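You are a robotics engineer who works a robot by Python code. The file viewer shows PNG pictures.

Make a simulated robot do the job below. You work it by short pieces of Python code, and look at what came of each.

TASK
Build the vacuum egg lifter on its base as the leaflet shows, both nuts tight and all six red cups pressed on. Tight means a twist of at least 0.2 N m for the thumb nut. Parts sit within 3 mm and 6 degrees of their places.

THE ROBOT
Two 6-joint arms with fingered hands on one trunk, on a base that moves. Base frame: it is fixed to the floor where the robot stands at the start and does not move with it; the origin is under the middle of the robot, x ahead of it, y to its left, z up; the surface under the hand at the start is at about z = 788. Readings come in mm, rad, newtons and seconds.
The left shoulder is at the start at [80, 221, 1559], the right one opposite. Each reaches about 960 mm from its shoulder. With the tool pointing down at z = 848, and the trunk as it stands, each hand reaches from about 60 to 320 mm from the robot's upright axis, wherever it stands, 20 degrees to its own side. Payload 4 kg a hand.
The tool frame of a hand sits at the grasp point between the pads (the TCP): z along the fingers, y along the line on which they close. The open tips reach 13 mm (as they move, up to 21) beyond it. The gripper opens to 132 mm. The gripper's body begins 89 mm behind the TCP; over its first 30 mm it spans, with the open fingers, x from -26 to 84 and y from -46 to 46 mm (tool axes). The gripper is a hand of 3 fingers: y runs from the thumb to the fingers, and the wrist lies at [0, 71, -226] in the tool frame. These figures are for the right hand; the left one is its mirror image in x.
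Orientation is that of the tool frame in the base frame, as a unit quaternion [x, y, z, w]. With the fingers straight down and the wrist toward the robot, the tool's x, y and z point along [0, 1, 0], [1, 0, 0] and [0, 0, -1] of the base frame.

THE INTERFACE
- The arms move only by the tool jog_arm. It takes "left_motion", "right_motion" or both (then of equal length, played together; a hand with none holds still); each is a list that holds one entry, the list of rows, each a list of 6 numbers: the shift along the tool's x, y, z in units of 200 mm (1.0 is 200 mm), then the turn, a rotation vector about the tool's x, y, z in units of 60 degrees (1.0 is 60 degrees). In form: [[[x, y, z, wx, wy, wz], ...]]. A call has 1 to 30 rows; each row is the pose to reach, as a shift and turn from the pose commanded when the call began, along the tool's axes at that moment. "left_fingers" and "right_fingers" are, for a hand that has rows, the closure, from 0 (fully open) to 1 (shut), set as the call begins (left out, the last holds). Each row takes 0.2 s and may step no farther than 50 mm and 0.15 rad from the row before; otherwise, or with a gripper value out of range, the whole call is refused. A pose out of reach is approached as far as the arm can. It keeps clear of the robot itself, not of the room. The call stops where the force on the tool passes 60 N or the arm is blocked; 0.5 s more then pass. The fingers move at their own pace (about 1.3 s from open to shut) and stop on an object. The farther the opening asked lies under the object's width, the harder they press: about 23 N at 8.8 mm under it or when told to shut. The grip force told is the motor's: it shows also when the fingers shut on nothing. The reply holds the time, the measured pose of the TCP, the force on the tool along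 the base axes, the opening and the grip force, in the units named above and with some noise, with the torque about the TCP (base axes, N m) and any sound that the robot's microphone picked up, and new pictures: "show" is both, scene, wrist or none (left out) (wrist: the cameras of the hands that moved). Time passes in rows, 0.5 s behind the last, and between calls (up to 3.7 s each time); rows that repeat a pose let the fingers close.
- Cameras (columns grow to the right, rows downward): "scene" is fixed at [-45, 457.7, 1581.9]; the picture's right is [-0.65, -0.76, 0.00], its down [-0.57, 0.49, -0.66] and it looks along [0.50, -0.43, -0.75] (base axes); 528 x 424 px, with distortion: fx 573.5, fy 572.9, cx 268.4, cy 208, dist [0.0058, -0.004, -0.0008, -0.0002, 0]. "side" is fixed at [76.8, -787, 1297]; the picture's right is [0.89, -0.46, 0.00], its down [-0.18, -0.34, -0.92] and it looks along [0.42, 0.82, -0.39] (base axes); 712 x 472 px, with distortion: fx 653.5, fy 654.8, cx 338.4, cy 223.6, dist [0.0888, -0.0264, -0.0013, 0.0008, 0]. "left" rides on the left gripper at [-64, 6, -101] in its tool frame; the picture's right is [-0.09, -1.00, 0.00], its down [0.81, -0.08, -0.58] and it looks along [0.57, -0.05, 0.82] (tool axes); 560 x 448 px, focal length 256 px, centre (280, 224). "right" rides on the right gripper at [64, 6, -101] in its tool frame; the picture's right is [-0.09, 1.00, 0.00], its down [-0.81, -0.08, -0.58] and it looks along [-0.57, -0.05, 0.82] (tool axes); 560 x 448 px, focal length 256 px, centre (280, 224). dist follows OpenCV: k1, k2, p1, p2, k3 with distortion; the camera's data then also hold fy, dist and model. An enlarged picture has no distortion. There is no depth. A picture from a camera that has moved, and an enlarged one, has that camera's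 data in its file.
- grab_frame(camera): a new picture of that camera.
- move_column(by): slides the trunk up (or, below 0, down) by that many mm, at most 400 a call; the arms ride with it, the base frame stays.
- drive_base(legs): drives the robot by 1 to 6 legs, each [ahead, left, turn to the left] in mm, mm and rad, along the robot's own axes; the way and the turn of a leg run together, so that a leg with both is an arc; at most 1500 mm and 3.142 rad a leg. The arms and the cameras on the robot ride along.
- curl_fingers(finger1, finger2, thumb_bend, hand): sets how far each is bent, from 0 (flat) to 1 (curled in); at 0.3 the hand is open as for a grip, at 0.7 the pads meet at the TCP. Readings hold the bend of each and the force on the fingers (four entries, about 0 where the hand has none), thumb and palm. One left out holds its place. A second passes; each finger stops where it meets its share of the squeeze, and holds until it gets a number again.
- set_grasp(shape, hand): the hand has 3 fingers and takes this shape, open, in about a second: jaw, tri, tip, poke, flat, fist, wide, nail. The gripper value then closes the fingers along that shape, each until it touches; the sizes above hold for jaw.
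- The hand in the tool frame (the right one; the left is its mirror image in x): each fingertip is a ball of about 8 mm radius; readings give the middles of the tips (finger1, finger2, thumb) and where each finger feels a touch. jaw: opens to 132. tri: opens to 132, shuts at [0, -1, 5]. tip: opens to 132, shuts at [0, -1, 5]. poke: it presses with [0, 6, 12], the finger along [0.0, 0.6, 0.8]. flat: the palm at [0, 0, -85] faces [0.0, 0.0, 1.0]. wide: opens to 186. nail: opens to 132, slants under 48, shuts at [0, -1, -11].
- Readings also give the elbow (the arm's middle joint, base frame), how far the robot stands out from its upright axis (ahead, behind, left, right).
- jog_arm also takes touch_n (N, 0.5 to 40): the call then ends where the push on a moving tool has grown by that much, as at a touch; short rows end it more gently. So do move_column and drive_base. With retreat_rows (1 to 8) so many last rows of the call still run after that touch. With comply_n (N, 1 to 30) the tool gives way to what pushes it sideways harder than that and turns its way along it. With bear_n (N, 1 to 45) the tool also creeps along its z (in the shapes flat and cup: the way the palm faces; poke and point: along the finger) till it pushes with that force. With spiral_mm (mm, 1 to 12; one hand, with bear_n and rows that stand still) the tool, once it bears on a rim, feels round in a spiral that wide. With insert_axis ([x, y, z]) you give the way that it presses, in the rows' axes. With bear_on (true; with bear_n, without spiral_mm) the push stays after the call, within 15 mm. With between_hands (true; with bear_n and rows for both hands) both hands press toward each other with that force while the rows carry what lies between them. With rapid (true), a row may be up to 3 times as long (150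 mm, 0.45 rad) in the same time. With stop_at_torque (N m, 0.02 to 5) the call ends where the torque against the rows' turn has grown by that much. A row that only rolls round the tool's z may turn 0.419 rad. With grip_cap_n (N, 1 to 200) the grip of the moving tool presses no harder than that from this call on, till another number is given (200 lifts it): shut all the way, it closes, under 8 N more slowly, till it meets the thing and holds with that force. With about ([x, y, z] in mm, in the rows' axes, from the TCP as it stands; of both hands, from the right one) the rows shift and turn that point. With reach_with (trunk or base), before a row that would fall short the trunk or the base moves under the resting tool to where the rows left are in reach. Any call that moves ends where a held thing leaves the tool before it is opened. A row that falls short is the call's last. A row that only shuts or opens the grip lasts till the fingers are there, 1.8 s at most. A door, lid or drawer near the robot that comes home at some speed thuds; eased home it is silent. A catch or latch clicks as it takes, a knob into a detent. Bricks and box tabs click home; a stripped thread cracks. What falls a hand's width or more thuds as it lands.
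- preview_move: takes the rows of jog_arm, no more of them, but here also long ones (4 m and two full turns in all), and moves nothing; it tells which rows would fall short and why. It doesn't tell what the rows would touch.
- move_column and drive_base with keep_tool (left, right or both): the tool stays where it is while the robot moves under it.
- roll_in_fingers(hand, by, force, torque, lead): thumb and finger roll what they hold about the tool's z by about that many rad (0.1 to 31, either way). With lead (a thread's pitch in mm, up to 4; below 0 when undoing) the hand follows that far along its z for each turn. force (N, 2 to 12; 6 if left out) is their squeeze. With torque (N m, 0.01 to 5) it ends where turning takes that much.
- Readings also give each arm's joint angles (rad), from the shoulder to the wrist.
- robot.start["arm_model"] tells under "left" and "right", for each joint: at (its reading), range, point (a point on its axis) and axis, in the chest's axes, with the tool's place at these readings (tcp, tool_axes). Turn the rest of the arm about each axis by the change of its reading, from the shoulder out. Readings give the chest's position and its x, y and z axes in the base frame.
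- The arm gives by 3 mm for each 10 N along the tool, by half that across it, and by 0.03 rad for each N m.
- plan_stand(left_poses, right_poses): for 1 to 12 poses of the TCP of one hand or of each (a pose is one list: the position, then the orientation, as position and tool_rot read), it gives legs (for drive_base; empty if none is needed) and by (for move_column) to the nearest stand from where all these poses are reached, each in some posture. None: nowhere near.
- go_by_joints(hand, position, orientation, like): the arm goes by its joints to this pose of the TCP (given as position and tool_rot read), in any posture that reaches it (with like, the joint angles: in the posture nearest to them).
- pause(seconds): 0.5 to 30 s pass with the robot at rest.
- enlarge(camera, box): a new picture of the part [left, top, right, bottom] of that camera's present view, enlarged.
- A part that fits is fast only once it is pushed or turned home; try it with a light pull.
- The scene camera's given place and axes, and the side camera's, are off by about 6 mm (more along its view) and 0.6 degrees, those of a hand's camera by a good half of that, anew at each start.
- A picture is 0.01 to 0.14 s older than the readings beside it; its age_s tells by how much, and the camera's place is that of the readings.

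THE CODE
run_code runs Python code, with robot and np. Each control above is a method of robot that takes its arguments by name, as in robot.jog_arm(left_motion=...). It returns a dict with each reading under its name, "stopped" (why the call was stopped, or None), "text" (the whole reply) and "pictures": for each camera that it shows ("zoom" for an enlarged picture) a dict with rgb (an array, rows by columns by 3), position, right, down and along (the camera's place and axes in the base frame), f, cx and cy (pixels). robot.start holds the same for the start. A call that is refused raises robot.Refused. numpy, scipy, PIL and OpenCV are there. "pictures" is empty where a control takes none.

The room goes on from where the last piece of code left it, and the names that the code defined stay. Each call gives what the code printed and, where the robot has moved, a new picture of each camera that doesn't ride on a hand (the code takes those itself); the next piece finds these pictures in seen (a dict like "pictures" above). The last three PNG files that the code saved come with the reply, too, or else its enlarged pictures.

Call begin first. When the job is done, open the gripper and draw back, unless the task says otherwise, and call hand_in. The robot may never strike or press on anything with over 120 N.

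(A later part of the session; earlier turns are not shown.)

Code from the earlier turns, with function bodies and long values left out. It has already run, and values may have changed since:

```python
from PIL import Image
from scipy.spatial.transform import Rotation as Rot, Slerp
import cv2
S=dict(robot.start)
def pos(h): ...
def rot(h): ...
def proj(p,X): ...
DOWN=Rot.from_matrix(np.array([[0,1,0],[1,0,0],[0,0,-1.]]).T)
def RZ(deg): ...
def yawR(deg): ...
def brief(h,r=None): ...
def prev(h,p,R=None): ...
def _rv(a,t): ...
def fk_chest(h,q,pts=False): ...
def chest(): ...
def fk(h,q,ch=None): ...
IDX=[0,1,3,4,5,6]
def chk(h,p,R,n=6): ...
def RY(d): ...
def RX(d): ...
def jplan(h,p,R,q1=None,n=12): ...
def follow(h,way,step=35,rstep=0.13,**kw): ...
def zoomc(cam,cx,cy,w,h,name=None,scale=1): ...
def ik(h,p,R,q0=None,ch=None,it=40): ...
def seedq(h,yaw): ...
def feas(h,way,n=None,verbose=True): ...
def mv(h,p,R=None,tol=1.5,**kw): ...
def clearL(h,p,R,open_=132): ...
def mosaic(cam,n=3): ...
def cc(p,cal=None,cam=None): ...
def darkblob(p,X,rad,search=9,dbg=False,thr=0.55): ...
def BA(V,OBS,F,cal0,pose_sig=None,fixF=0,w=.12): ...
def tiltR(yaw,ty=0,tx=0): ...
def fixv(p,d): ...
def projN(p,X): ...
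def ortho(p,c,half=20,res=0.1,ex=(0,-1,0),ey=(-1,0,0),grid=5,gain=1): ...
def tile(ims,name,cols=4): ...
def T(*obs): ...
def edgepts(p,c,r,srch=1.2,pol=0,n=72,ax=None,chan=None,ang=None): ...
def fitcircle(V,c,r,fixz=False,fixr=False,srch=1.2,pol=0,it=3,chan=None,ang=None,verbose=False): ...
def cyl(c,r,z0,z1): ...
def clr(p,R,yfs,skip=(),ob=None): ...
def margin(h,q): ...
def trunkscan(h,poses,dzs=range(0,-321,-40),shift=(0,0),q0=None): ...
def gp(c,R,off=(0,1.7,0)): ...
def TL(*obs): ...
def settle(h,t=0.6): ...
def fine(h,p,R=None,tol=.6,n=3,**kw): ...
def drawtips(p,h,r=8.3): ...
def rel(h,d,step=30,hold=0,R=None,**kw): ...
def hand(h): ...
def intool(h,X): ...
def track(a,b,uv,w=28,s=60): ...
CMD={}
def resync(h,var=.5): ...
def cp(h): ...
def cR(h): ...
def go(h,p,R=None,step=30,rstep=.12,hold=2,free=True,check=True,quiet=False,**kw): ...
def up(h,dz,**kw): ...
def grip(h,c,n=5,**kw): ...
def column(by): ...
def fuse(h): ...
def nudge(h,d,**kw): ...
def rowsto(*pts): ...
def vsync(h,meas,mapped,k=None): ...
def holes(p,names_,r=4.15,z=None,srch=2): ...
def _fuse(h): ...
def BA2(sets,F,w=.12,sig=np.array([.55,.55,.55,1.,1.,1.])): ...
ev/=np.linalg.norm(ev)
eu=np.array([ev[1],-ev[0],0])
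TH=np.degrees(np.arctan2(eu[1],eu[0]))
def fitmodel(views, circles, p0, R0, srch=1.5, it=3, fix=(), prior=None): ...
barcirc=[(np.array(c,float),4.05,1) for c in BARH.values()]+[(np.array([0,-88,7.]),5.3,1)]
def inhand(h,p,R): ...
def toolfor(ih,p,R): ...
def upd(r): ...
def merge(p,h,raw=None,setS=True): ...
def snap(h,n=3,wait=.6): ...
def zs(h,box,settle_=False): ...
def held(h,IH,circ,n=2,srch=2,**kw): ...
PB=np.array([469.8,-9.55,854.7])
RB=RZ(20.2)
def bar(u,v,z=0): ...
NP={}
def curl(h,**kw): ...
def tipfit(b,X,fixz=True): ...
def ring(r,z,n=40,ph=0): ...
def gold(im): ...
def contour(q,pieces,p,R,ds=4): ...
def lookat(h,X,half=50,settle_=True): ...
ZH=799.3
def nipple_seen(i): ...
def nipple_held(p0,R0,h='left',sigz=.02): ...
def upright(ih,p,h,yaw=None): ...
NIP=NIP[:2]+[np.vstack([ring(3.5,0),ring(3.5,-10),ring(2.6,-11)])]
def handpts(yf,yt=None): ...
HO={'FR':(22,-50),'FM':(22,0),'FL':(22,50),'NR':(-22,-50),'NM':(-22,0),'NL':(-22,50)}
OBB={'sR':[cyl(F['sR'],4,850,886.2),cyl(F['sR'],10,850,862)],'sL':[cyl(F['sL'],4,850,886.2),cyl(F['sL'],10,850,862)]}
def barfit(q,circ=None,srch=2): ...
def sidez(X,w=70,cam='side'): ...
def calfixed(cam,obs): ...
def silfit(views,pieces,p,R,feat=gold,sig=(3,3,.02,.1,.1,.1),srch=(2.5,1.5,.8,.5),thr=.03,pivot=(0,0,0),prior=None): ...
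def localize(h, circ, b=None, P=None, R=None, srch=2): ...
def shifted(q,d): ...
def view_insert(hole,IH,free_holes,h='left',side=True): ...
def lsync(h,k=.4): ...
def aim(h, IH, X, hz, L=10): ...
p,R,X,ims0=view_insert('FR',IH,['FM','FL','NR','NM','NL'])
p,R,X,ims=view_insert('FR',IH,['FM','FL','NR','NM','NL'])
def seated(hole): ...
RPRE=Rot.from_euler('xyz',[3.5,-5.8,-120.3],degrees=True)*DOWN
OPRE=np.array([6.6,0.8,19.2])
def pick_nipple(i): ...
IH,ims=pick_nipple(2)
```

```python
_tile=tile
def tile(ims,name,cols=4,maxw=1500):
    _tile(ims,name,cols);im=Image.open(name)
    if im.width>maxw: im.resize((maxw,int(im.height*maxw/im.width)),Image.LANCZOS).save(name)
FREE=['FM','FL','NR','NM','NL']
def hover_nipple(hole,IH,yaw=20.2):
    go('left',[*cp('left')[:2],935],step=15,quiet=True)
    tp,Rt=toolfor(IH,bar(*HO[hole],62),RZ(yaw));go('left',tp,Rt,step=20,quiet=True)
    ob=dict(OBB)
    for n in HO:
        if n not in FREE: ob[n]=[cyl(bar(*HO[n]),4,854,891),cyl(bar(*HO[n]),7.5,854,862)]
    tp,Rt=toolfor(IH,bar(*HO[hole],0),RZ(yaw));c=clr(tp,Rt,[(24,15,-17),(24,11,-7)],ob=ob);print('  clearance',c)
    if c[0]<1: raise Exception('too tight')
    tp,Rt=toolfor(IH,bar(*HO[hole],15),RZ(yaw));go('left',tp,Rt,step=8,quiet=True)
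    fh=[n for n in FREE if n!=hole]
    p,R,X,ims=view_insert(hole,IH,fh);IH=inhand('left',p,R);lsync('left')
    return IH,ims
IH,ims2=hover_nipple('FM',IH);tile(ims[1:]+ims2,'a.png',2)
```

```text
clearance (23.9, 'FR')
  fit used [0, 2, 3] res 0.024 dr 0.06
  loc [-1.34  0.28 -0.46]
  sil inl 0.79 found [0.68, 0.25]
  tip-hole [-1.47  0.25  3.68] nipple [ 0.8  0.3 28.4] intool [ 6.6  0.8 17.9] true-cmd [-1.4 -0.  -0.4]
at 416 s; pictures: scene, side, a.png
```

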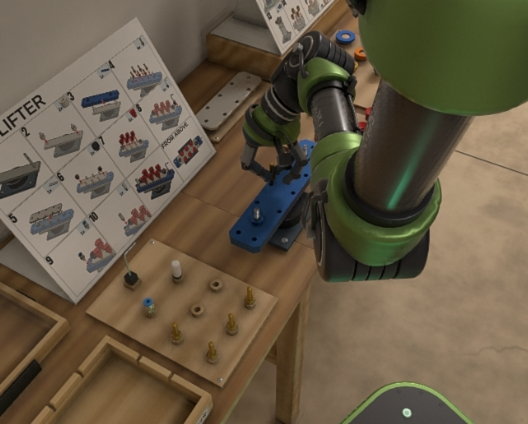

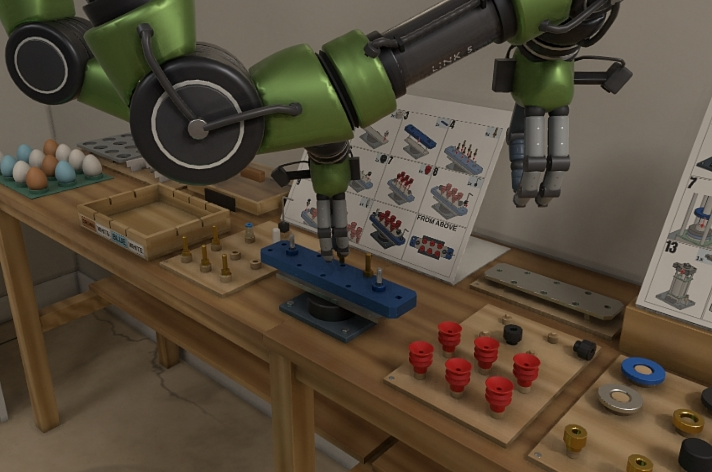

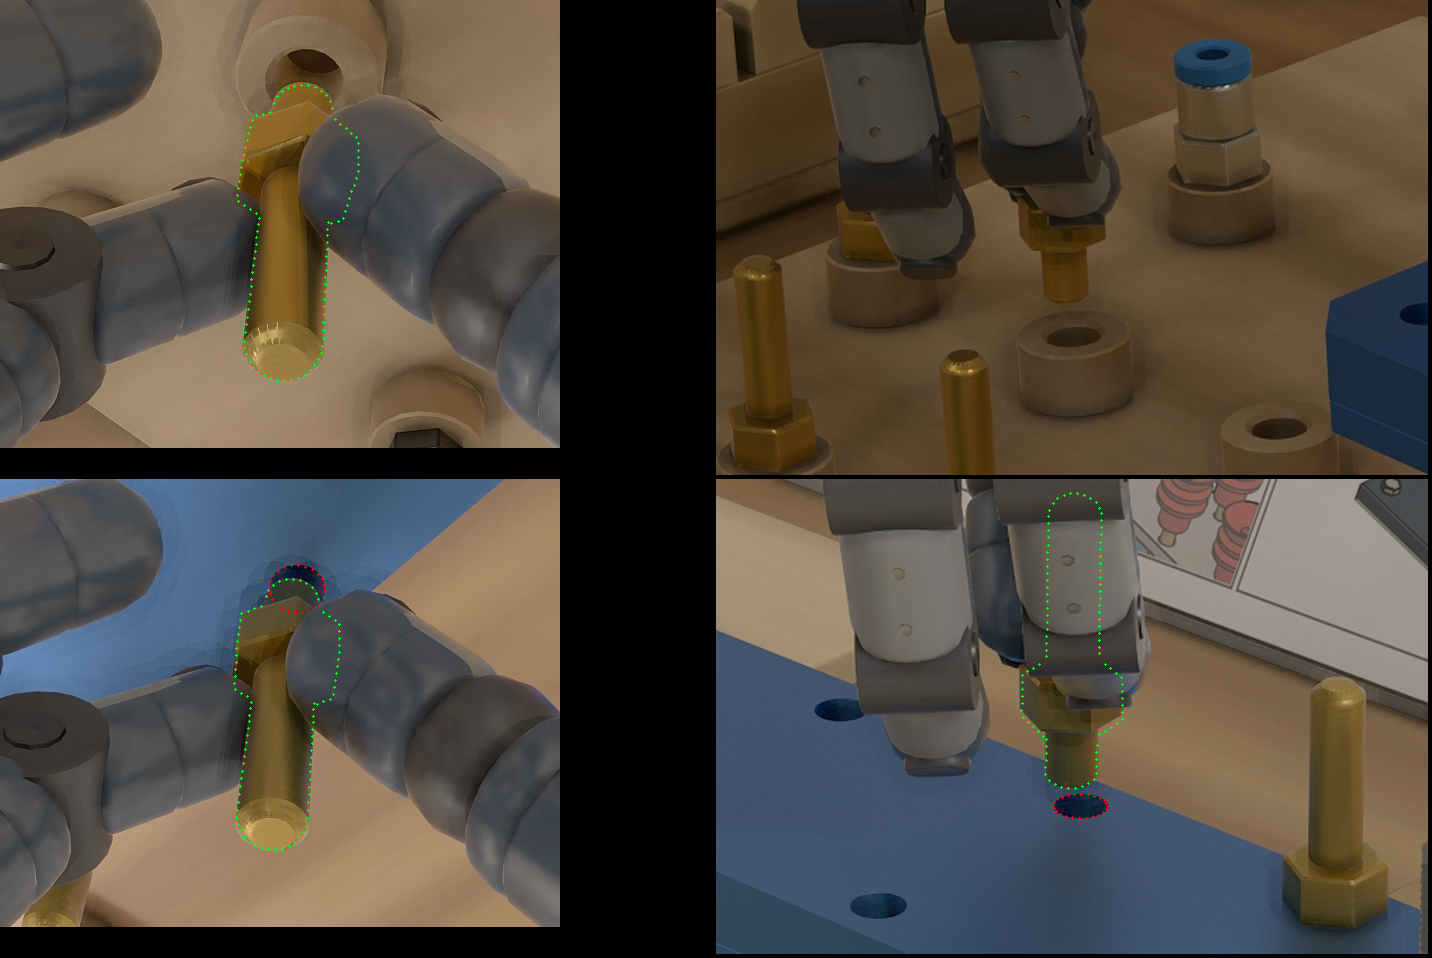

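```python
def insert_nipple(hole,IH):
    fh=[n for n in FREE if n!=hole];X=bar(*HO[hole]);lsync('left',.3)
    for t in range(5):
        go('left',aim('left',IH,X,12),step=2,free=False,quiet=True)
        p,R,X,ims0=view_insert(hole,IH,fh);IH=inhand('left',p,R);lsync('left',.35)
        if np.linalg.norm((p+R.apply([0,0,-10])-X)[:2])>1.3 and t<4: continue
        r=go('left',aim('left',IH,X,3),step=1,touch_n=2,hold=0,free=False,quiet=True)
        p,R,X,ims=view_insert(hole,IH,fh);hz=p[2]-X[2];print('  hex height',round(hz,1),r['stopped'] and 'touch',S['left_wrist_force'])
        tilt=np.degrees(np.arccos(R.apply([0,0,1])[2]))
        if hz<6.5 and np.linalg.norm((p-X)[:2])<1.6 and tilt<8: break
        if tilt>8: tile(ims0+ims,'a.png',2);raise Exception('nipple tilted')
        up('left',3,free=False,quiet=True)
    else:
        tile(ims0+ims,'a.png',2);raise Exception('no entry')
    r=go('left',aim('left',IH,X,-1.0),step=1,touch_n=2.5,hold=0,free=False,quiet=True);print('  seat force',S['left_wrist_force'])
    curl('left',finger2=.655,thumb_bend=.655)
    up('left',48,step=10,quiet=True);FREE.remove(hole)
    return seated(hole)
ims=insert_nipple('FM',IH);tile(ims,'a.png')
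```

```text
fit used [0, 2, 3] res 0.024 dr 0.06
  loc [-1.53 -0.59  0.2 ]
  sil inl 0.73 found [0.7, 0.28]
  tip-hole [0.72 0.56 1.16] nipple [ 0.8  0.4 29.4] intool [ 6.7  0.8 18. ] true-cmd [0.7 0.6 0.2]
  fit used [0, 2, 3] res 0.027 dr 0.07
  loc [-0.76 -0.45 -0.24]
  sil inl 0.68 found [0.53, 0.15]
  tip-hole [ 0.09  0.32 -7.99] nipple [ 1.5  0.3 32. ] intool [ 6.4  0.6 18. ] true-cmd [ 0.3 -0.1 -0. ]
  hex height 3.0 None [-0.6, 0.5, -0.4]
  seat force [-0.3, 1.0, -0.7]
  bend [0.6, 0.67, 0.65] w 28.1 g 0.0 F [-0.2, 0.3, -0.5]
  tips [[-12.2, 23.8, 5.6], [11.6, 15.0, 4.5], [0.0, -17.4, 4.4]] ff [0.0, 0.0, 0.0, 0.1, 0.0, 0.0] touch [None, [7.9, 6.6, 5.1], [3.8, -1.7, 4.1]]
  sil inl 0.71 found [0.97]
  seat [ 0.2 -0.1  0.2] [ 0.8 -0.3 22.1]
at 426 s; pictures: scene, side, a.png
```

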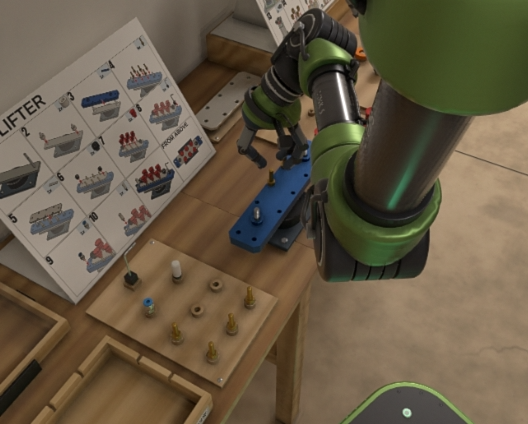

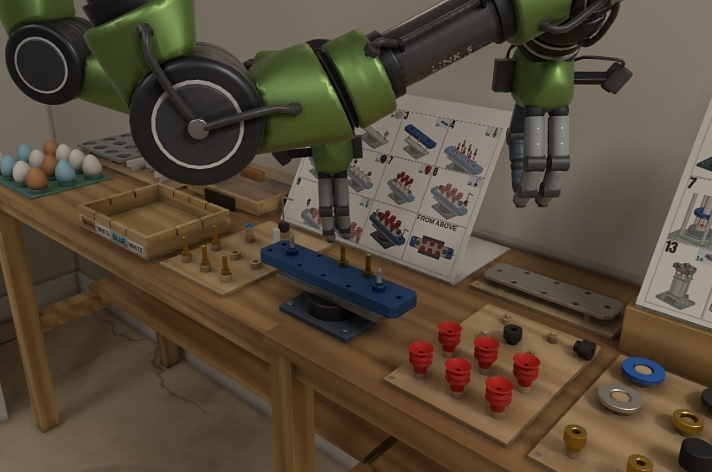

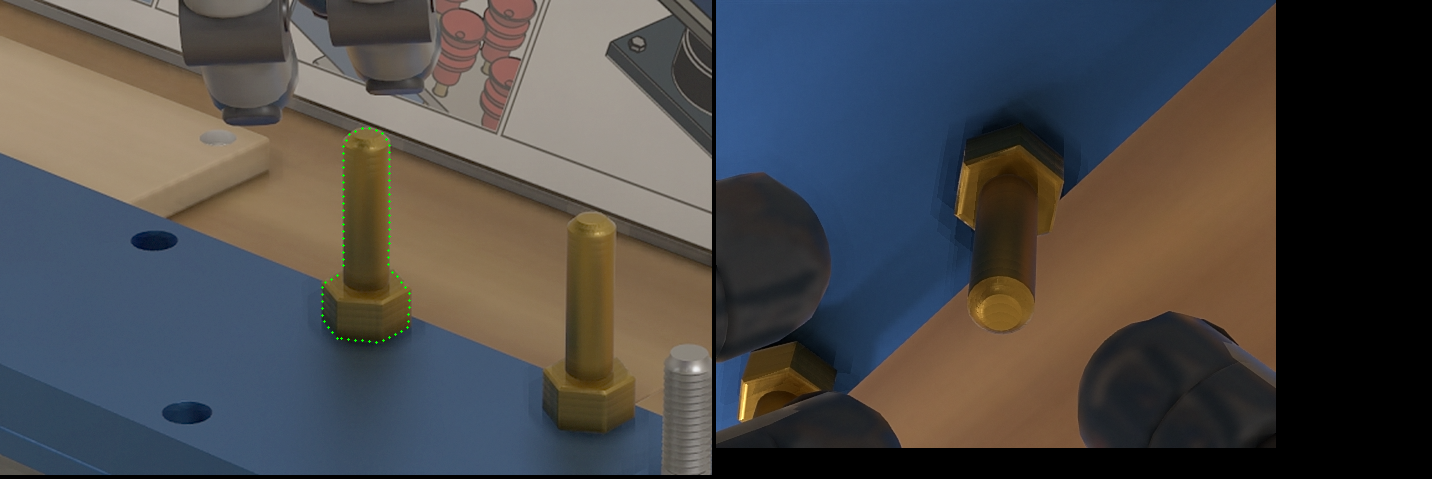

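```python
RPRE=Rot.from_euler('xyz',[2.2,-3.6,-122],degrees=True)*DOWN
IH,ims1=pick_nipple(3)
IH,ims2=hover_nipple('FL',IH)
ims=insert_nipple('FL',IH);tile(ims,'a.png')
```

```text
sil inl 0.74 found [0.94]
  nipple [379.  285.4 799.3] [-0.   0.  21.7] intool [ 6.  -0.3 59.4]
  vsync [0.16 1.44] 0.36
  sil inl 0.72 found [0.86]
  nipple [379.  284.6 799.3] [ 0.   0.  21.4] intool [ 7.5  1.3 18.9]
  bend [0.6, 0.7, 0.68] w 19.7 g 2.9 F [-0.8, -0.4, -0.1]
  tips [[-12.2, 23.8, 5.6], [12.0, 9.8, 3.1], [-0.2, -7.8, 1.8]] ff [0.1, 3.2, 0.1, 0.0, 2.9, 0.1] touch [None, [8.0, 6.4, 6.4], [3.7, -2.6, 3.7]]
  sil inl 0.94 found [0.74]
  pinched [ 0.6  0.7 27.7] [ 7.   0.8 18.8] 3.5
  sil inl 0.88 found [0.76]
  lifted [ 2.   0.7 32.5] [ 6.5  0.7 18.8] 2.8
  tips [[-12.2, 23.8, 5.6], [11.5, 10.7, 2.9], [-0.2, -7.8, 1.8]] ff [0.0, 3.4, 0.1, 0.0, 3.3, 0.0] touch [None, [8.1, 6.5, 6.2], [3.8, -1.3, 2.2]]
  clearance (14.0, 'sL')
  fit used [2, 3, 4] res 0.066 dr 0.13
  loc [-1.17 -0.57 -0.42]
  sil inl 0.69 found [0.72, 0.33]
  tip-hole [-0.96 -1.12  3.94] nipple [ 0.8 -0.3 22.9] intool [ 6.1  0.4 18.6] true-cmd [-1.  -1.2 -0.2]
  fit used [2, 3, 4] res 0.061 dr 0.13
  loc [-0.73 -0.22 -0.19]
  sil inl 0.75 found [0.74, 0.33]
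  tip-hole [ 0.27 -0.25  0.71] nipple [ 0.7 -0.3 23.7] intool [ 6.1  0.4 18.6] true-cmd [ 0.3 -0.3 -0.4]
  fit used [2, 3, 4] res 0.073 dr 0.12
  loc [-0.5  -0.26 -0.32]
  sil inl 0.64 found [0.61, 0.19]
  tip-hole [ 0.09 -0.16 -7.16] nipple [ 0.5 -2.1 23.6] intool [ 6.3  0.  18.5] true-cmd [-0.7 -0.4  0.8]
  hex height 3.8 None [0.1, -0.1, 0.1]
  seat force [-0.1, -0.3, 1.7]
  bend [0.6, 0.66, 0.65] w 28.0 g 0.0 F [-0.2, -0.2, 0.2]
  tips [[-12.2, 23.8, 5.6], [12.6, 15.0, 4.8], [0.2, -16.6, 4.0]] ff [0.1, 0.0, 0.1, 0.0, 0.0, 0.0] touch [None, [7.8, 5.7, 4.7], [4.5, -1.8, 3.1]]
  sil inl 0.77 found [0.97]
  seat [-0.  0.  0.] [ 0.3 -0.2 16.3]
at 459 s; pictures: scene, side, a.png
```

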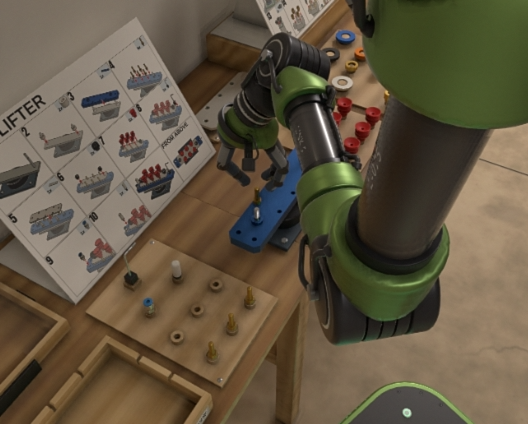

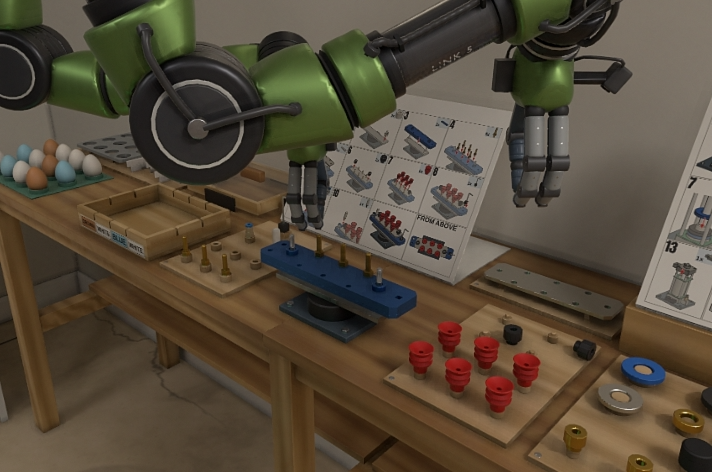

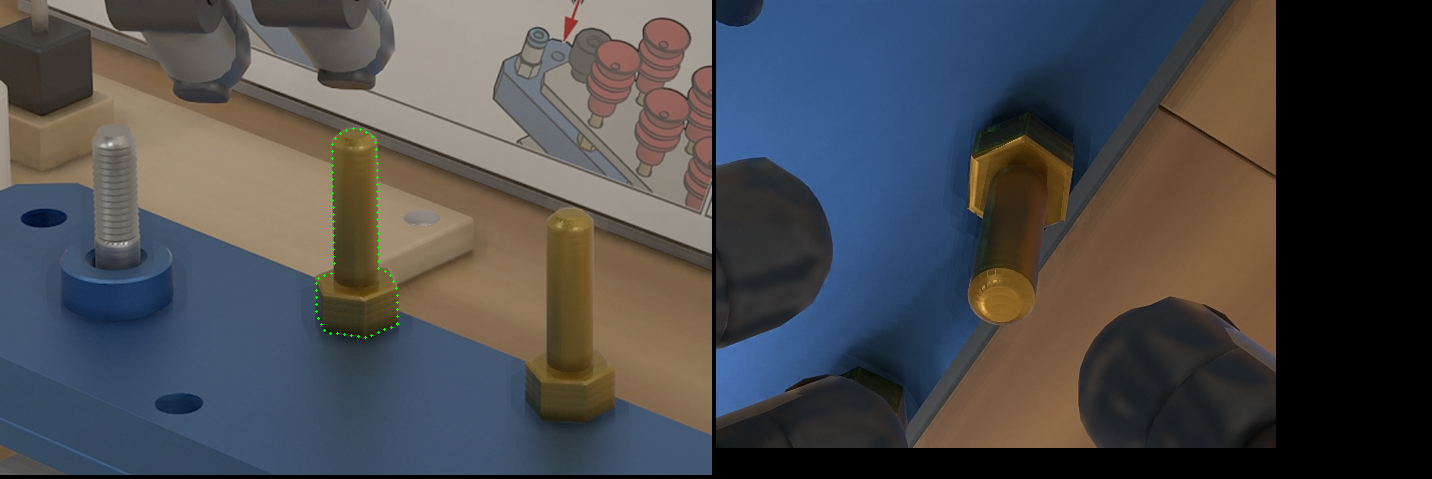

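```python
def localize(h,circ,b=None,P=None,R=None,srch=2):
    P=PB if P is None else P;R=RB if R is None else R
    b=b or snap(h,2);q=cc(b);good=[]
    for c in circ:
        X=P+R.apply(c[0]);uv=proj(q,X)
        if not(15<uv[0]<q['rgb'].shape[1]-15 and 15<uv[1]<q['rgb'].shape[0]-15): continue
        x=fitcircle([q],X,c[1],fixz=True,srch=srch,pol=c[2])
        if x and x[2]>52 and abs(x[0][3]-c[1])<.3 and x[1]<.09: good.append(X-x[0][:3])
    if not good: print('  loc none');return np.array([-.8,-.3,0])*0
    d=np.mean(good,0);S[h+'_position']=list(pos(h)+d);print('  loc',d.round(2),len(good));return d
def hover_nipple(hole,IH,yaw=20.2):
    go('left',[*cp('left')[:2],935],step=15,quiet=True)
    tp,Rt=toolfor(IH,bar(*HO[hole],62),RZ(yaw));go('left',tp,Rt,step=20,quiet=True)
    ob=dict(OBB)
    for n in HO:
        if n not in FREE: ob[n]=[cyl(bar(*HO[n]),4,854,891),cyl(bar(*HO[n]),7.5,854,862)]
    tp,Rt=toolfor(IH,bar(*HO[hole],0),RZ(yaw));c=clr(tp,Rt,[(24,15,-17),(24,11,-7)],ob=ob);print('  clearance',c)
    if c[0]<1: raise Exception('too tight')
    tp,Rt=toolfor(IH,bar(*HO[hole],30),RZ(yaw));go('left',tp,Rt,step=8,quiet=True)
    p,R,X,ims=view_insert(hole,IH,FREE);IH=inhand('left',p,R);lsync('left')
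    return IH,ims
IH,ims1=pick_nipple(4)
IH,ims2=hover_nipple('NR',IH);tile(ims2,'a.png')
```

```text
sil inl 0.75 found [0.94]
  nipple [355.7 158.9 799.3] [-0.1  0.  21.4] intool [ 5.  -0.  60.2]
  vsync [1.22 1.37] 0.35
  sil inl 0.7 found [0.79]
  nipple [355.9 159.3 799.3] [ 0.  0. 21.] intool [ 7.2  1.1 19.7]
  bend [0.6, 0.7, 0.69] w 19.5 g 3.5 F [-0.1, -0.2, -0.2]
  tips [[-12.2, 23.8, 5.6], [12.7, 10.0, 2.7], [-0.7, -7.9, 1.6]] ff [0.0, 3.2, 0.0, 0.0, 2.9, 0.1] touch [None, [8.5, 7.1, 6.1], [4.1, -1.9, 2.1]]
  sil inl 0.97 found [0.73]
  pinched [ 0.8 -0.1 29.9] [ 6.7  0.7 19.4] 3.6
  sil inl 0.88 found [0.76]
  lifted [ 2.2 -0.8 34.8] [ 6.3  0.5 19.4] 3.2
  tips [[-12.2, 23.8, 5.6], [11.7, 11.0, 3.2], [0.8, -7.0, 2.0]] ff [0.1, 3.5, 0.0, 0.0, 3.5, 0.0] touch [None, [7.4, 5.2, 5.3], [4.4, -1.1, 2.5]]
  clearance (12.6, 'FR')
  loc [0.15 0.64 0.  ] 2
  sil inl 0.67 found [0.78, 0.4]
  tip-hole [-1.75 -2.55 19.91] nipple [ 0.7  0.6 18.5] intool [ 6.4  0.6 19.5] true-cmd [-1.3 -1.9  0.8]
at 482 s; pictures: scene, side, a.png
```

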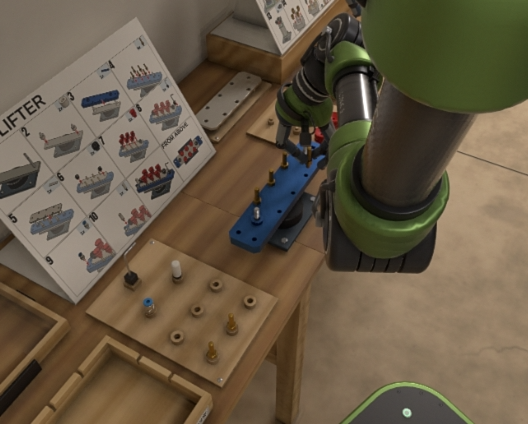

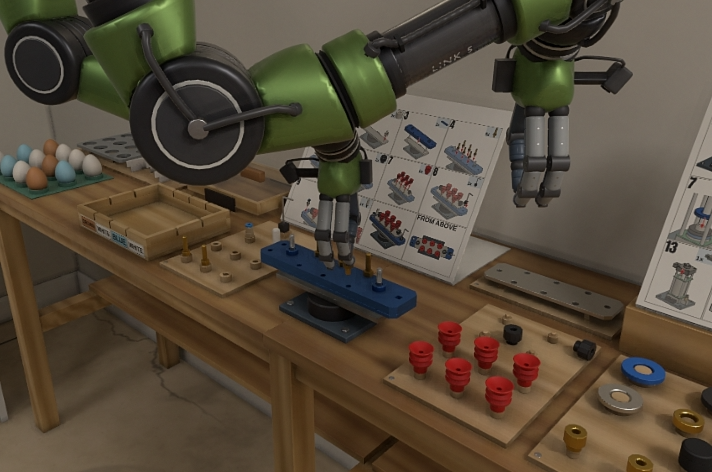

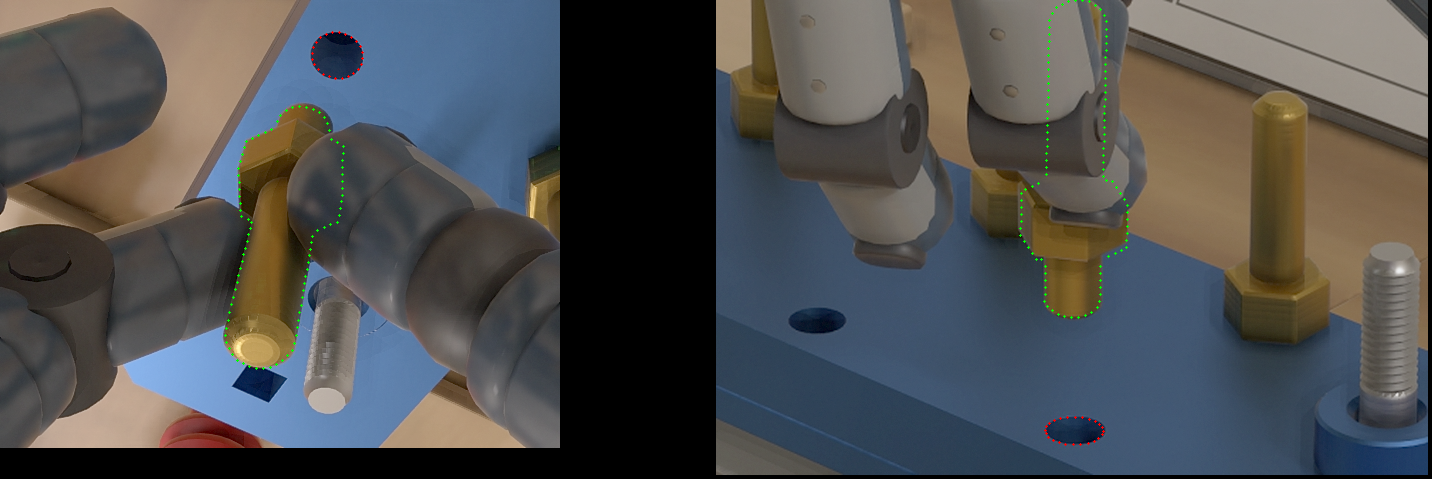

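```python
imsA=insert_nipple('NR',IH)
IH,ims1=pick_nipple(5)
IH,ims2=hover_nipple('NM',IH)
imsB=insert_nipple('NM',IH);tile([imsA[0],imsB[0]],'a.png')
```

```text
loc [-0.77  0.54  0.  ] 1
  sil inl 0.66 found [0.79, 0.32]
  tip-hole [0.01 0.54 0.18] nipple [ 1.3  0.4 21.2] intool [ 5.9  0.3 19.3] true-cmd [ 0.2 -0.1 -1. ]
  loc [-0.93  0.06  0.  ] 1
  sil inl 0.6 found [0.68, 0.24]
  tip-hole [-0.24  0.09 -8.1 ] nipple [ 0.2  1.9 21.4] intool [ 6.1  0.9 19.3] true-cmd [ 0.2  1.  -0.2]
  hex height 2.9 None [0.0, 0.2, -0.1]
  seat force [-0.4, -0.3, 1.0]
  bend [0.6, 0.65, 0.65] w 29.1 g 0.1 F [0.1, 0.5, 0.0]
  tips [[-12.2, 23.8, 5.6], [12.2, 15.8, 5.2], [0.3, -18.0, 4.1]] ff [0.0, 0.0, 0.1, 0.0, 0.1, 0.0] touch [None, [7.8, 5.7, 5.6], [3.6, -0.1, 3.0]]
  sil inl 0.9 found [0.94]
  seat [ 0.  -0.   0.3] [ 0.6 -0.4 20.6]
  sil inl 0.76 found [0.88]
  nipple [336.8 210.6 799.3] [-0.   0.  20.7] intool [ 6.3  0.5 60.9]
  vsync [-0.03  2.23] 0.36
  sil inl 0.81 found [0.92]
  nipple [337.1 211.3 799.3] [-0.1 -0.  18.8] intool [ 7.8  0.  18.3]
  sil inl 0.84 found [0.81]
  nipple [337.4 211.1 799.3] [ 0.  -0.  19.4] intool [ 7.2  0.5 18.3]
  bend [0.6, 0.7, 0.69] w 19.1 g 4.3 F [0.1, 0.4, -0.2]
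  tips [[-12.2, 23.8, 5.6], [11.9, 11.2, 2.2], [0.7, -8.1, 2.2]] ff [0.0, 3.6, 0.0, 0.1, 3.6, 0.0] touch [None, [8.1, 5.8, 4.3], [3.8, -1.9, 2.7]]
  sil inl 0.94 found [0.72]
  pinched [ 1.9  0.3 29.9] [ 6.6  0.5 18.3] 3.5
  sil inl 0.88 found [0.76]
  lifted [ 2.8  0.4 33.7] [ 6.1  0.3 18.2] 3.4
  tips [[-12.2, 23.8, 5.6], [11.9, 11.2, 2.2], [0.7, -8.1, 2.2]] ff [0.0, 3.6, 0.1, 0.1, 3.6, 0.0] touch [None, [7.7, 6.4, 5.4], [4.1, -1.8, 2.6]]
  clearance (12.3, 'FL')
  loc [ 0.09 -0.97  0.  ] 2
  sil inl 0.72 found [0.76, 0.42]
  tip-hole [-0.72 -1.6  19.39] nipple [ 0.7  0.4 18.1] intool [ 6.1  0.3 18.3] true-cmd [-0.4 -1.4  0.3]
  loc [-0.43 -1.04  0.  ] 1
  sil inl 0.75 found [0.78, 0.49]
  tip-hole [-1.28  0.3   0.24] nipple [ 0.7  0.3 18.7] intool [ 6.   0.3 18.2] true-cmd [-1.2  0.1 -0.8]
  loc [-1.25 -0.61  0.  ] 1
  sil inl 0.66 found [0.77, 0.53]
  tip-hole [-0.52  0.73  1.16] nipple [ 0.3  0.5 17.8] intool [ 6.2  0.4 18.4] true-cmd [-0.6  1.1  0.3]
  loc [-0.42 -1.07  0.  ] 1
  sil inl 0.66 found [0.65, 0.37]
  tip-hole [-0.17 -0.41 -8.64] nipple [ 0.9  0.3 18.5] intool [ 6.1  0.3 18.3] true-cmd [-0.1 -0.7 -0.7]
  hex height 2.4 None [1.4, 0.7, -1.0]
  seat force [-0.1, -0.3, 0.9]
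  bend [0.6, 0.67, 0.65] w 27.9 g 0.1 F [-1.1, 0.7, 0.4]
  tips [[-12.2, 23.8, 5.6], [12.0, 13.4, 4.2], [-0.6, -16.6, 4.5]] ff [0.1, 0.0, 0.0, 0.0, 0.0, 0.0] touch [None, [7.5, 6.6, 3.9], [3.4, -2.7, 3.5]]
  sil inl 0.9 found [0.93]
  seat [ 0.2 -0.1  0.1] [ 0.8 -0.3 20.5]
at 530 s; pictures: scene, side, a.png
```

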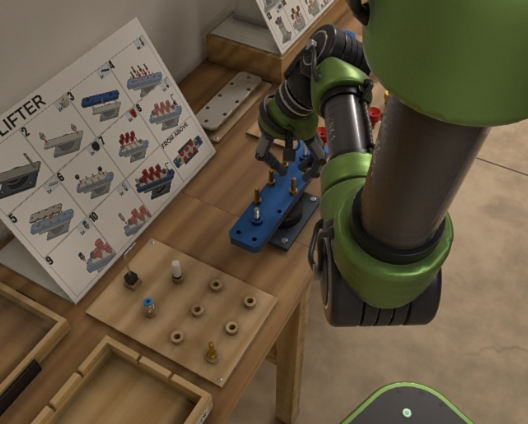

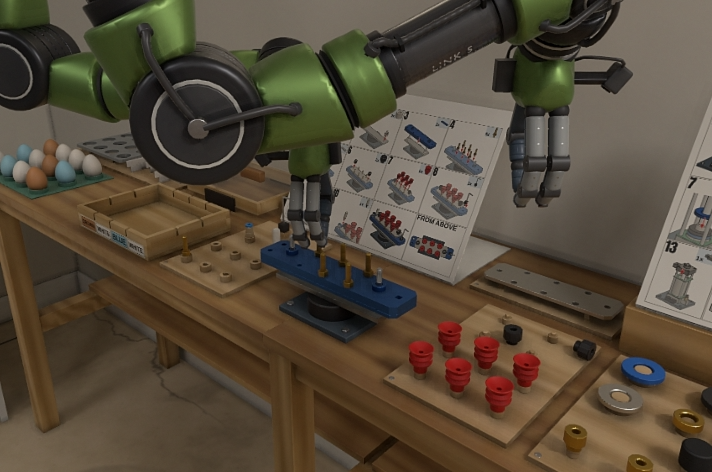

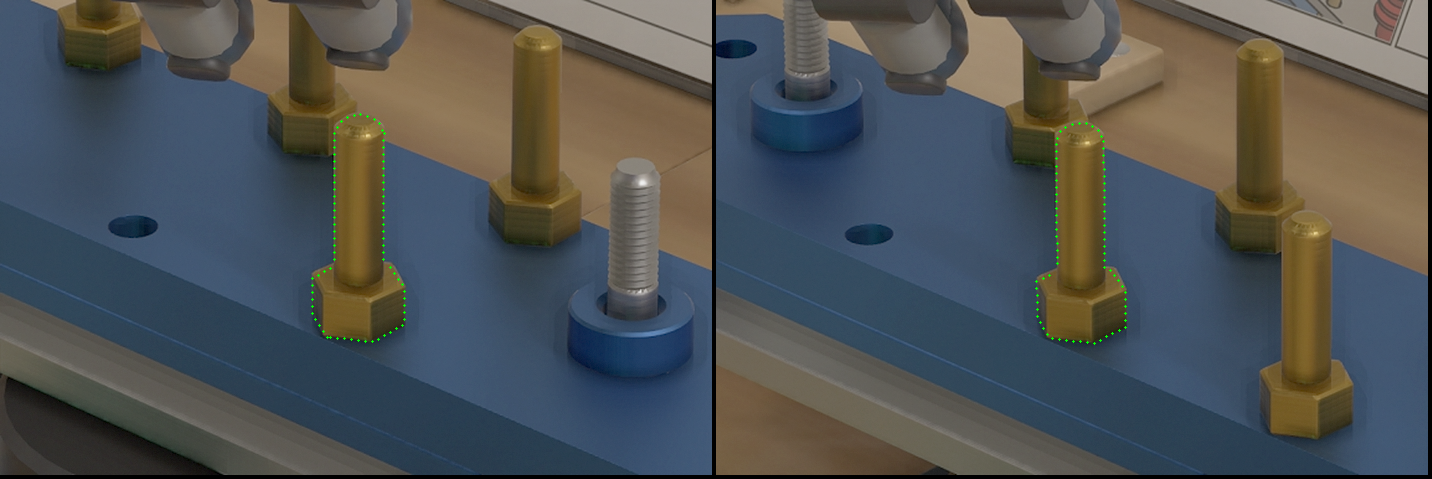

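```python
RP0=RPRE
for yw in(-108,-112,-116,-122):
    RPRE=Rot.from_euler('xyz',[2.2,-3.6,yw],degrees=True)*DOWN
    tp=np.array([*NP[6][:2],ZH])-RPRE.apply(OPRE);q,e=ik('left',[*tp[:2],935],RPRE);print(yw,round(e,1),q[IDX].round(2))
    if e<1 and margin('left',q)>.03: break
IH,ims1=pick_nipple(6)
IH,ims2=hover_nipple('NL',IH);tile(ims2,'a.png')
```

```text
-108 0.0 [-0.02 -0.47  2.13 -0.6  -1.44 -1.84]
  sil inl 0.81 found [0.91]
  nipple [318.4 263.5 799.3] [ 0.  -0.1 21.6] intool [ 7.7 -2.2 61.3]
  vsync [-2.11 -0.08] 0.35
  sil inl 0.79 found [0.82]
  nipple [318.4 262.9 799.3] [-0.  -0.  21.3] intool [ 8.6  0.9 19. ]
  sil inl 0.74 found [0.89]
  nipple [318.4 262.7 799.3] [ 0.  -0.1 21.8] intool [ 6.4  0.7 18.7]
  bend [0.6, 0.69, 0.76] w 18.3 g 3.9 F [0.3, 0.3, -0.1]
  tips [[-12.2, 23.8, 5.6], [12.2, 10.5, 3.6], [-0.2, -7.0, 1.7]] ff [0.0, 3.6, 0.0, 0.0, 3.8, 0.1] touch [None, [8.0, 6.1, 4.6], [4.3, -0.8, 3.0]]
  sil inl 0.88 found [0.75]
  pinched [ 1.7 -0.4 28.8] [ 6.1  1.5 18.7] 4.1
  sil inl 0.89 found [0.78]
  lifted [ 2.4 -0.1 29.3] [ 5.8  1.5 18.7] 4.3
  tips [[-12.2, 23.8, 5.6], [12.2, 10.5, 3.6], [-0.2, -7.0, 1.7]] ff [0.1, 3.9, 0.0, 0.1, 4.0, 0.0] touch [None, [8.0, 5.9, 3.3], [4.5, -0.8, 1.7]]
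  clearance (-4.4, 'sL')
Traceback (most recent call last):
  File "code79", line 8, in <module>
    IH,ims2=hover_nipple('NL',IH);tile(ims2,'a.png')
            ~~~~~~~~~~~~^^^^^^^^^
  File "code77", line 19, in hover_nipple
    if c[0]<1: raise Exception('too tight')
               ^^^^^^^^^^^^^^^^^^^^^^^^^^^^
Exception: too tight
at 552 s; pictures: scene, side, 1152_zoom.png, 1155_zoom.png, 1156_zoom.png
```

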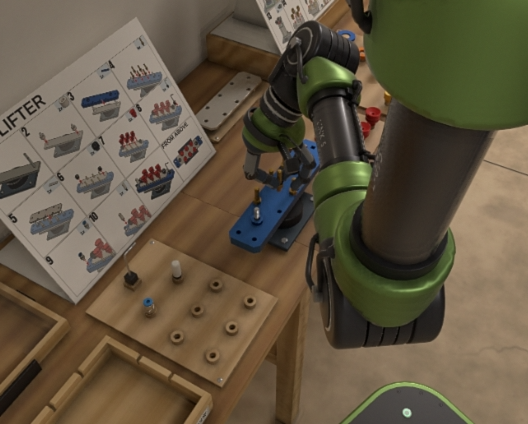

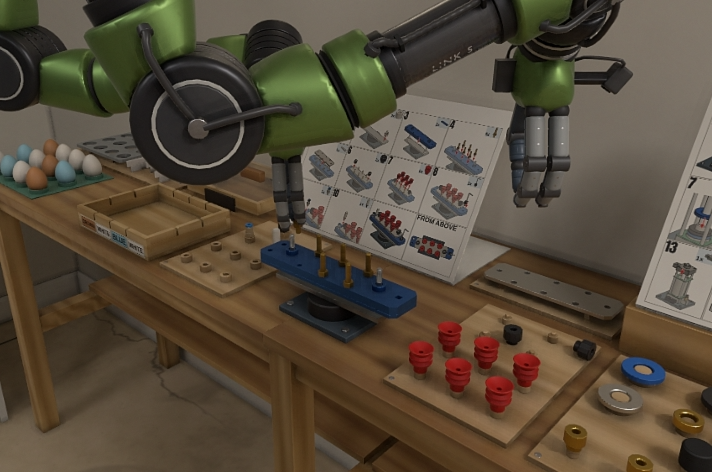

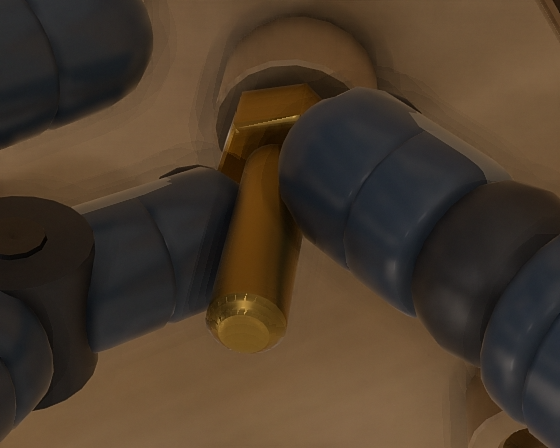

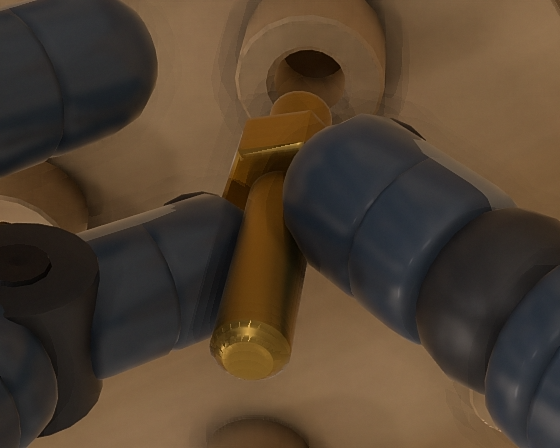

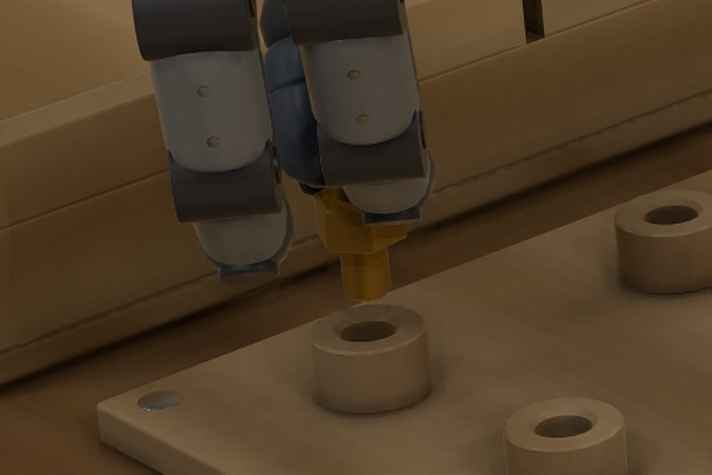

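```python
ob=dict(OBB)
for n in HO:
    if n not in FREE: ob[n]=[cyl(bar(*HO[n]),4,854,891),cyl(bar(*HO[n]),7.5,854,862)]
for yw in range(-60,90,10):
    tp,Rt=toolfor(IH,bar(*HO['NL'],0),RZ(yw+.2));q,e=ik('left',tp+[0,0,50],Rt)
    print(yw,round((Rt*DOWN.inv()).as_euler('xyz',degrees=True)[2]),clr(tp,Rt,[(24,15,-17),(24,11,-7)],ob=ob),round(e),round(margin('left',q),2))
tile([np.zeros((8,8,3),np.uint8)],'a.png')
```

```text
-60 163 (4.6, 'FL') 0 0.06
-50 173 (-2.0, 'FL') 0 0.28
-40 -177 (-7.6, 'FL') 0 0.49
-30 -167 (-7.3, 'FL') 0 0.64
-20 -157 (-1.7, 'FL') 0 0.65
-10 -147 (5.0, 'FL') 0 0.61
0 -137 (5.1, 'sL') 0 0.51
10 -127 (-0.6, 'sL') 0 0.4
20 -117 (-4.4, 'sL') 0 0.3
30 -107 (-3.9, 'sL') 0 0.2
40 -97 (0.3, 'sL') 0 0.11
50 -87 (6.3, 'sL') 0 0.02
60 -77 (11.5, 'NM') 19 0.0
70 -67 (11.0, 'NM') 42 0.0
80 -57 (4.6, 'NM') 61 0.0
at 552 s; pictures: a.png
```

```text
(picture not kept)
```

```python
IH,ims2=hover_nipple('NL',IH,yaw=-4)
ims=insert_nipple('NL',IH);tile(ims,'a.png')
```

```text
clearance (7.6, 'sL')
  loc [-0.47 -0.34  0.  ] 3
  sil inl 0.71 found [0.75, 0.49]
  tip-hole [-0.31 -1.2  19.59] nipple [-0.6 -0.3 -5.4] intool [ 5.4  1.5 18.5] true-cmd [-0.3 -1.4  0.3]
  loc [-0.07 -0.69  0.  ] 2
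  sil inl 0.67 found [0.78, 0.56]
  tip-hole [-0.94 -0.3   1.07] nipple [-0.  -0.  -7.8] intool [ 5.4  1.4 18.4] true-cmd [-1.  -0.4 -0. ]
  loc [-1.12 -0.52  0.  ] 2
  sil inl 0.69 found [0.66, 0.48]
  tip-hole [ 0.1  -0.2  -6.73] nipple [-0.4  0.3 -6.4] intool [ 5.5  1.6 18.2] true-cmd [0.3 0.  1. ]
  hex height 4.3 None [0.5, 0.3, 0.0]
  seat force [0.6, -0.3, 0.7]
  bend [0.6, 0.65, 0.65] w 28.6 g 0.1 F [0.9, -0.4, -0.1]
  tips [[-12.2, 23.8, 5.6], [12.0, 16.4, 5.2], [0.3, -18.2, 3.9]] ff [0.0, 0.0, 0.0, 0.0, 0.0, 0.0] touch [None, [8.3, 5.7, 2.6], [3.6, -1.0, 2.0]]
  sil inl 0.78 found [0.9]
  seat [ 0.2 -0.1  0.3] [ 0.5  0.2 23.8]
at 568 s; pictures: scene, side, a.png
```

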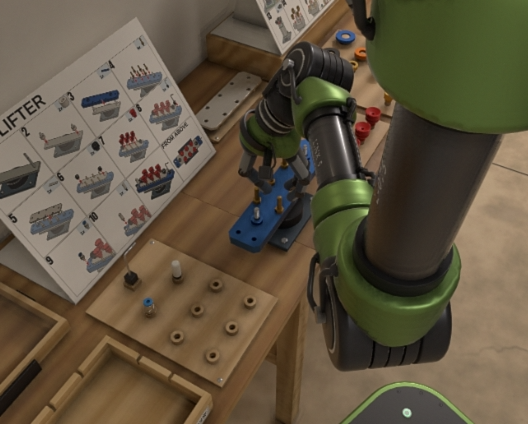

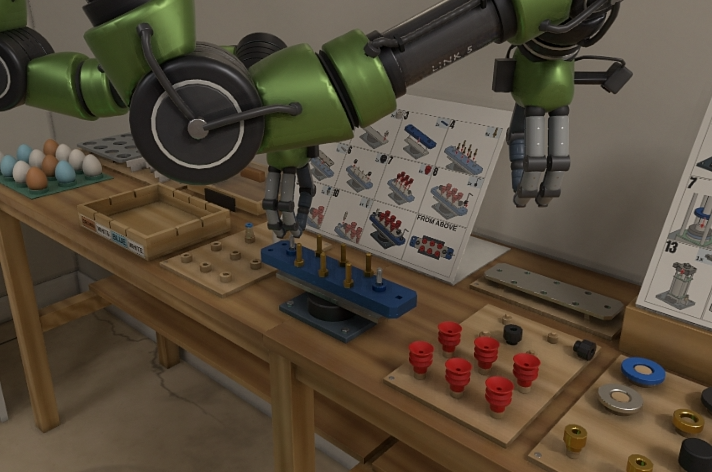

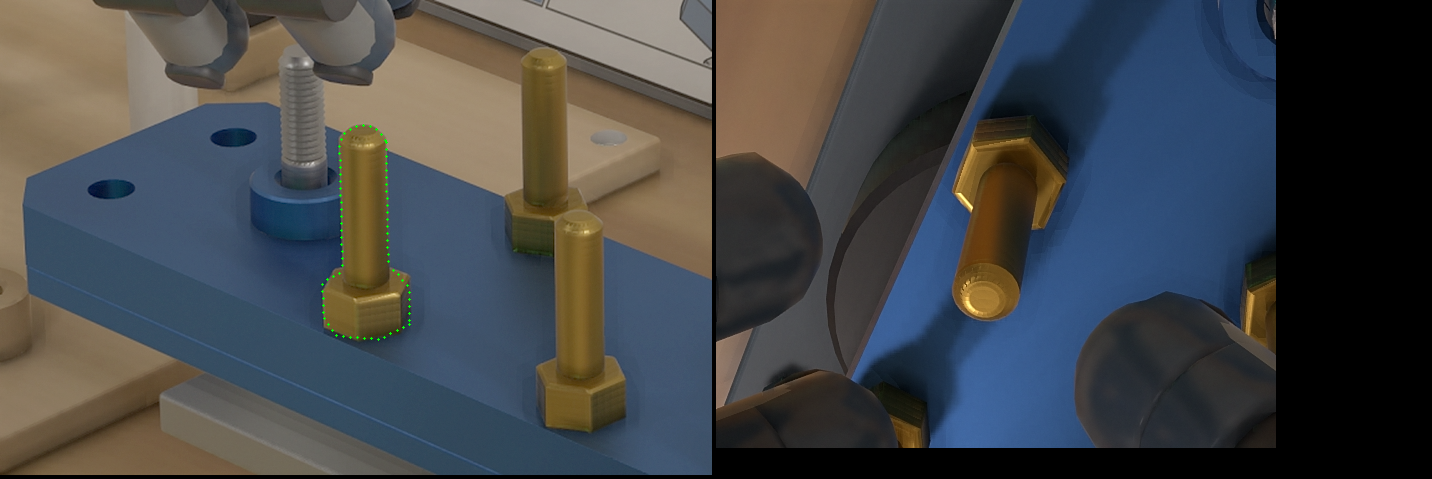

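```python
go('left',bar(-5,35,105),tiltR(-150,-22));b=snap('left',3);d=localize('left',barcirc[6:8],b);qb=shifted(cc(b),d)
def hexyaws(qb):
    ims=[]
    for n in HO:
        best=None
        im=ortho(qb,bar(*HO[n],7),11,.09,ex=-ev,ey=-eu,grid=0,gain=1.4)
        for a in range(6):
            t=np.radians(a*60);cv2.circle(im,(int((11+7.5*np.sin(t))/.09),int((11-7.5*np.cos(t))/.09)),3,(255,0,0),1)
        ims.append(im)
    return ims
tile(hexyaws(qb),'a.png',6)
```

```text
left p [455.1  20.4 959.5] e [ -22.2    0.1 -149.9] F [-1.6, -0.4, -0.5] T [-0.01, -0.01, -0.03] w 28.6 g 0.1 stop None t 569.9
   cmd [453.3  21.4 959.7]
  loc [-0.83 -0.97  0.  ] 2
at 570 s; pictures: scene, side, a.png
```

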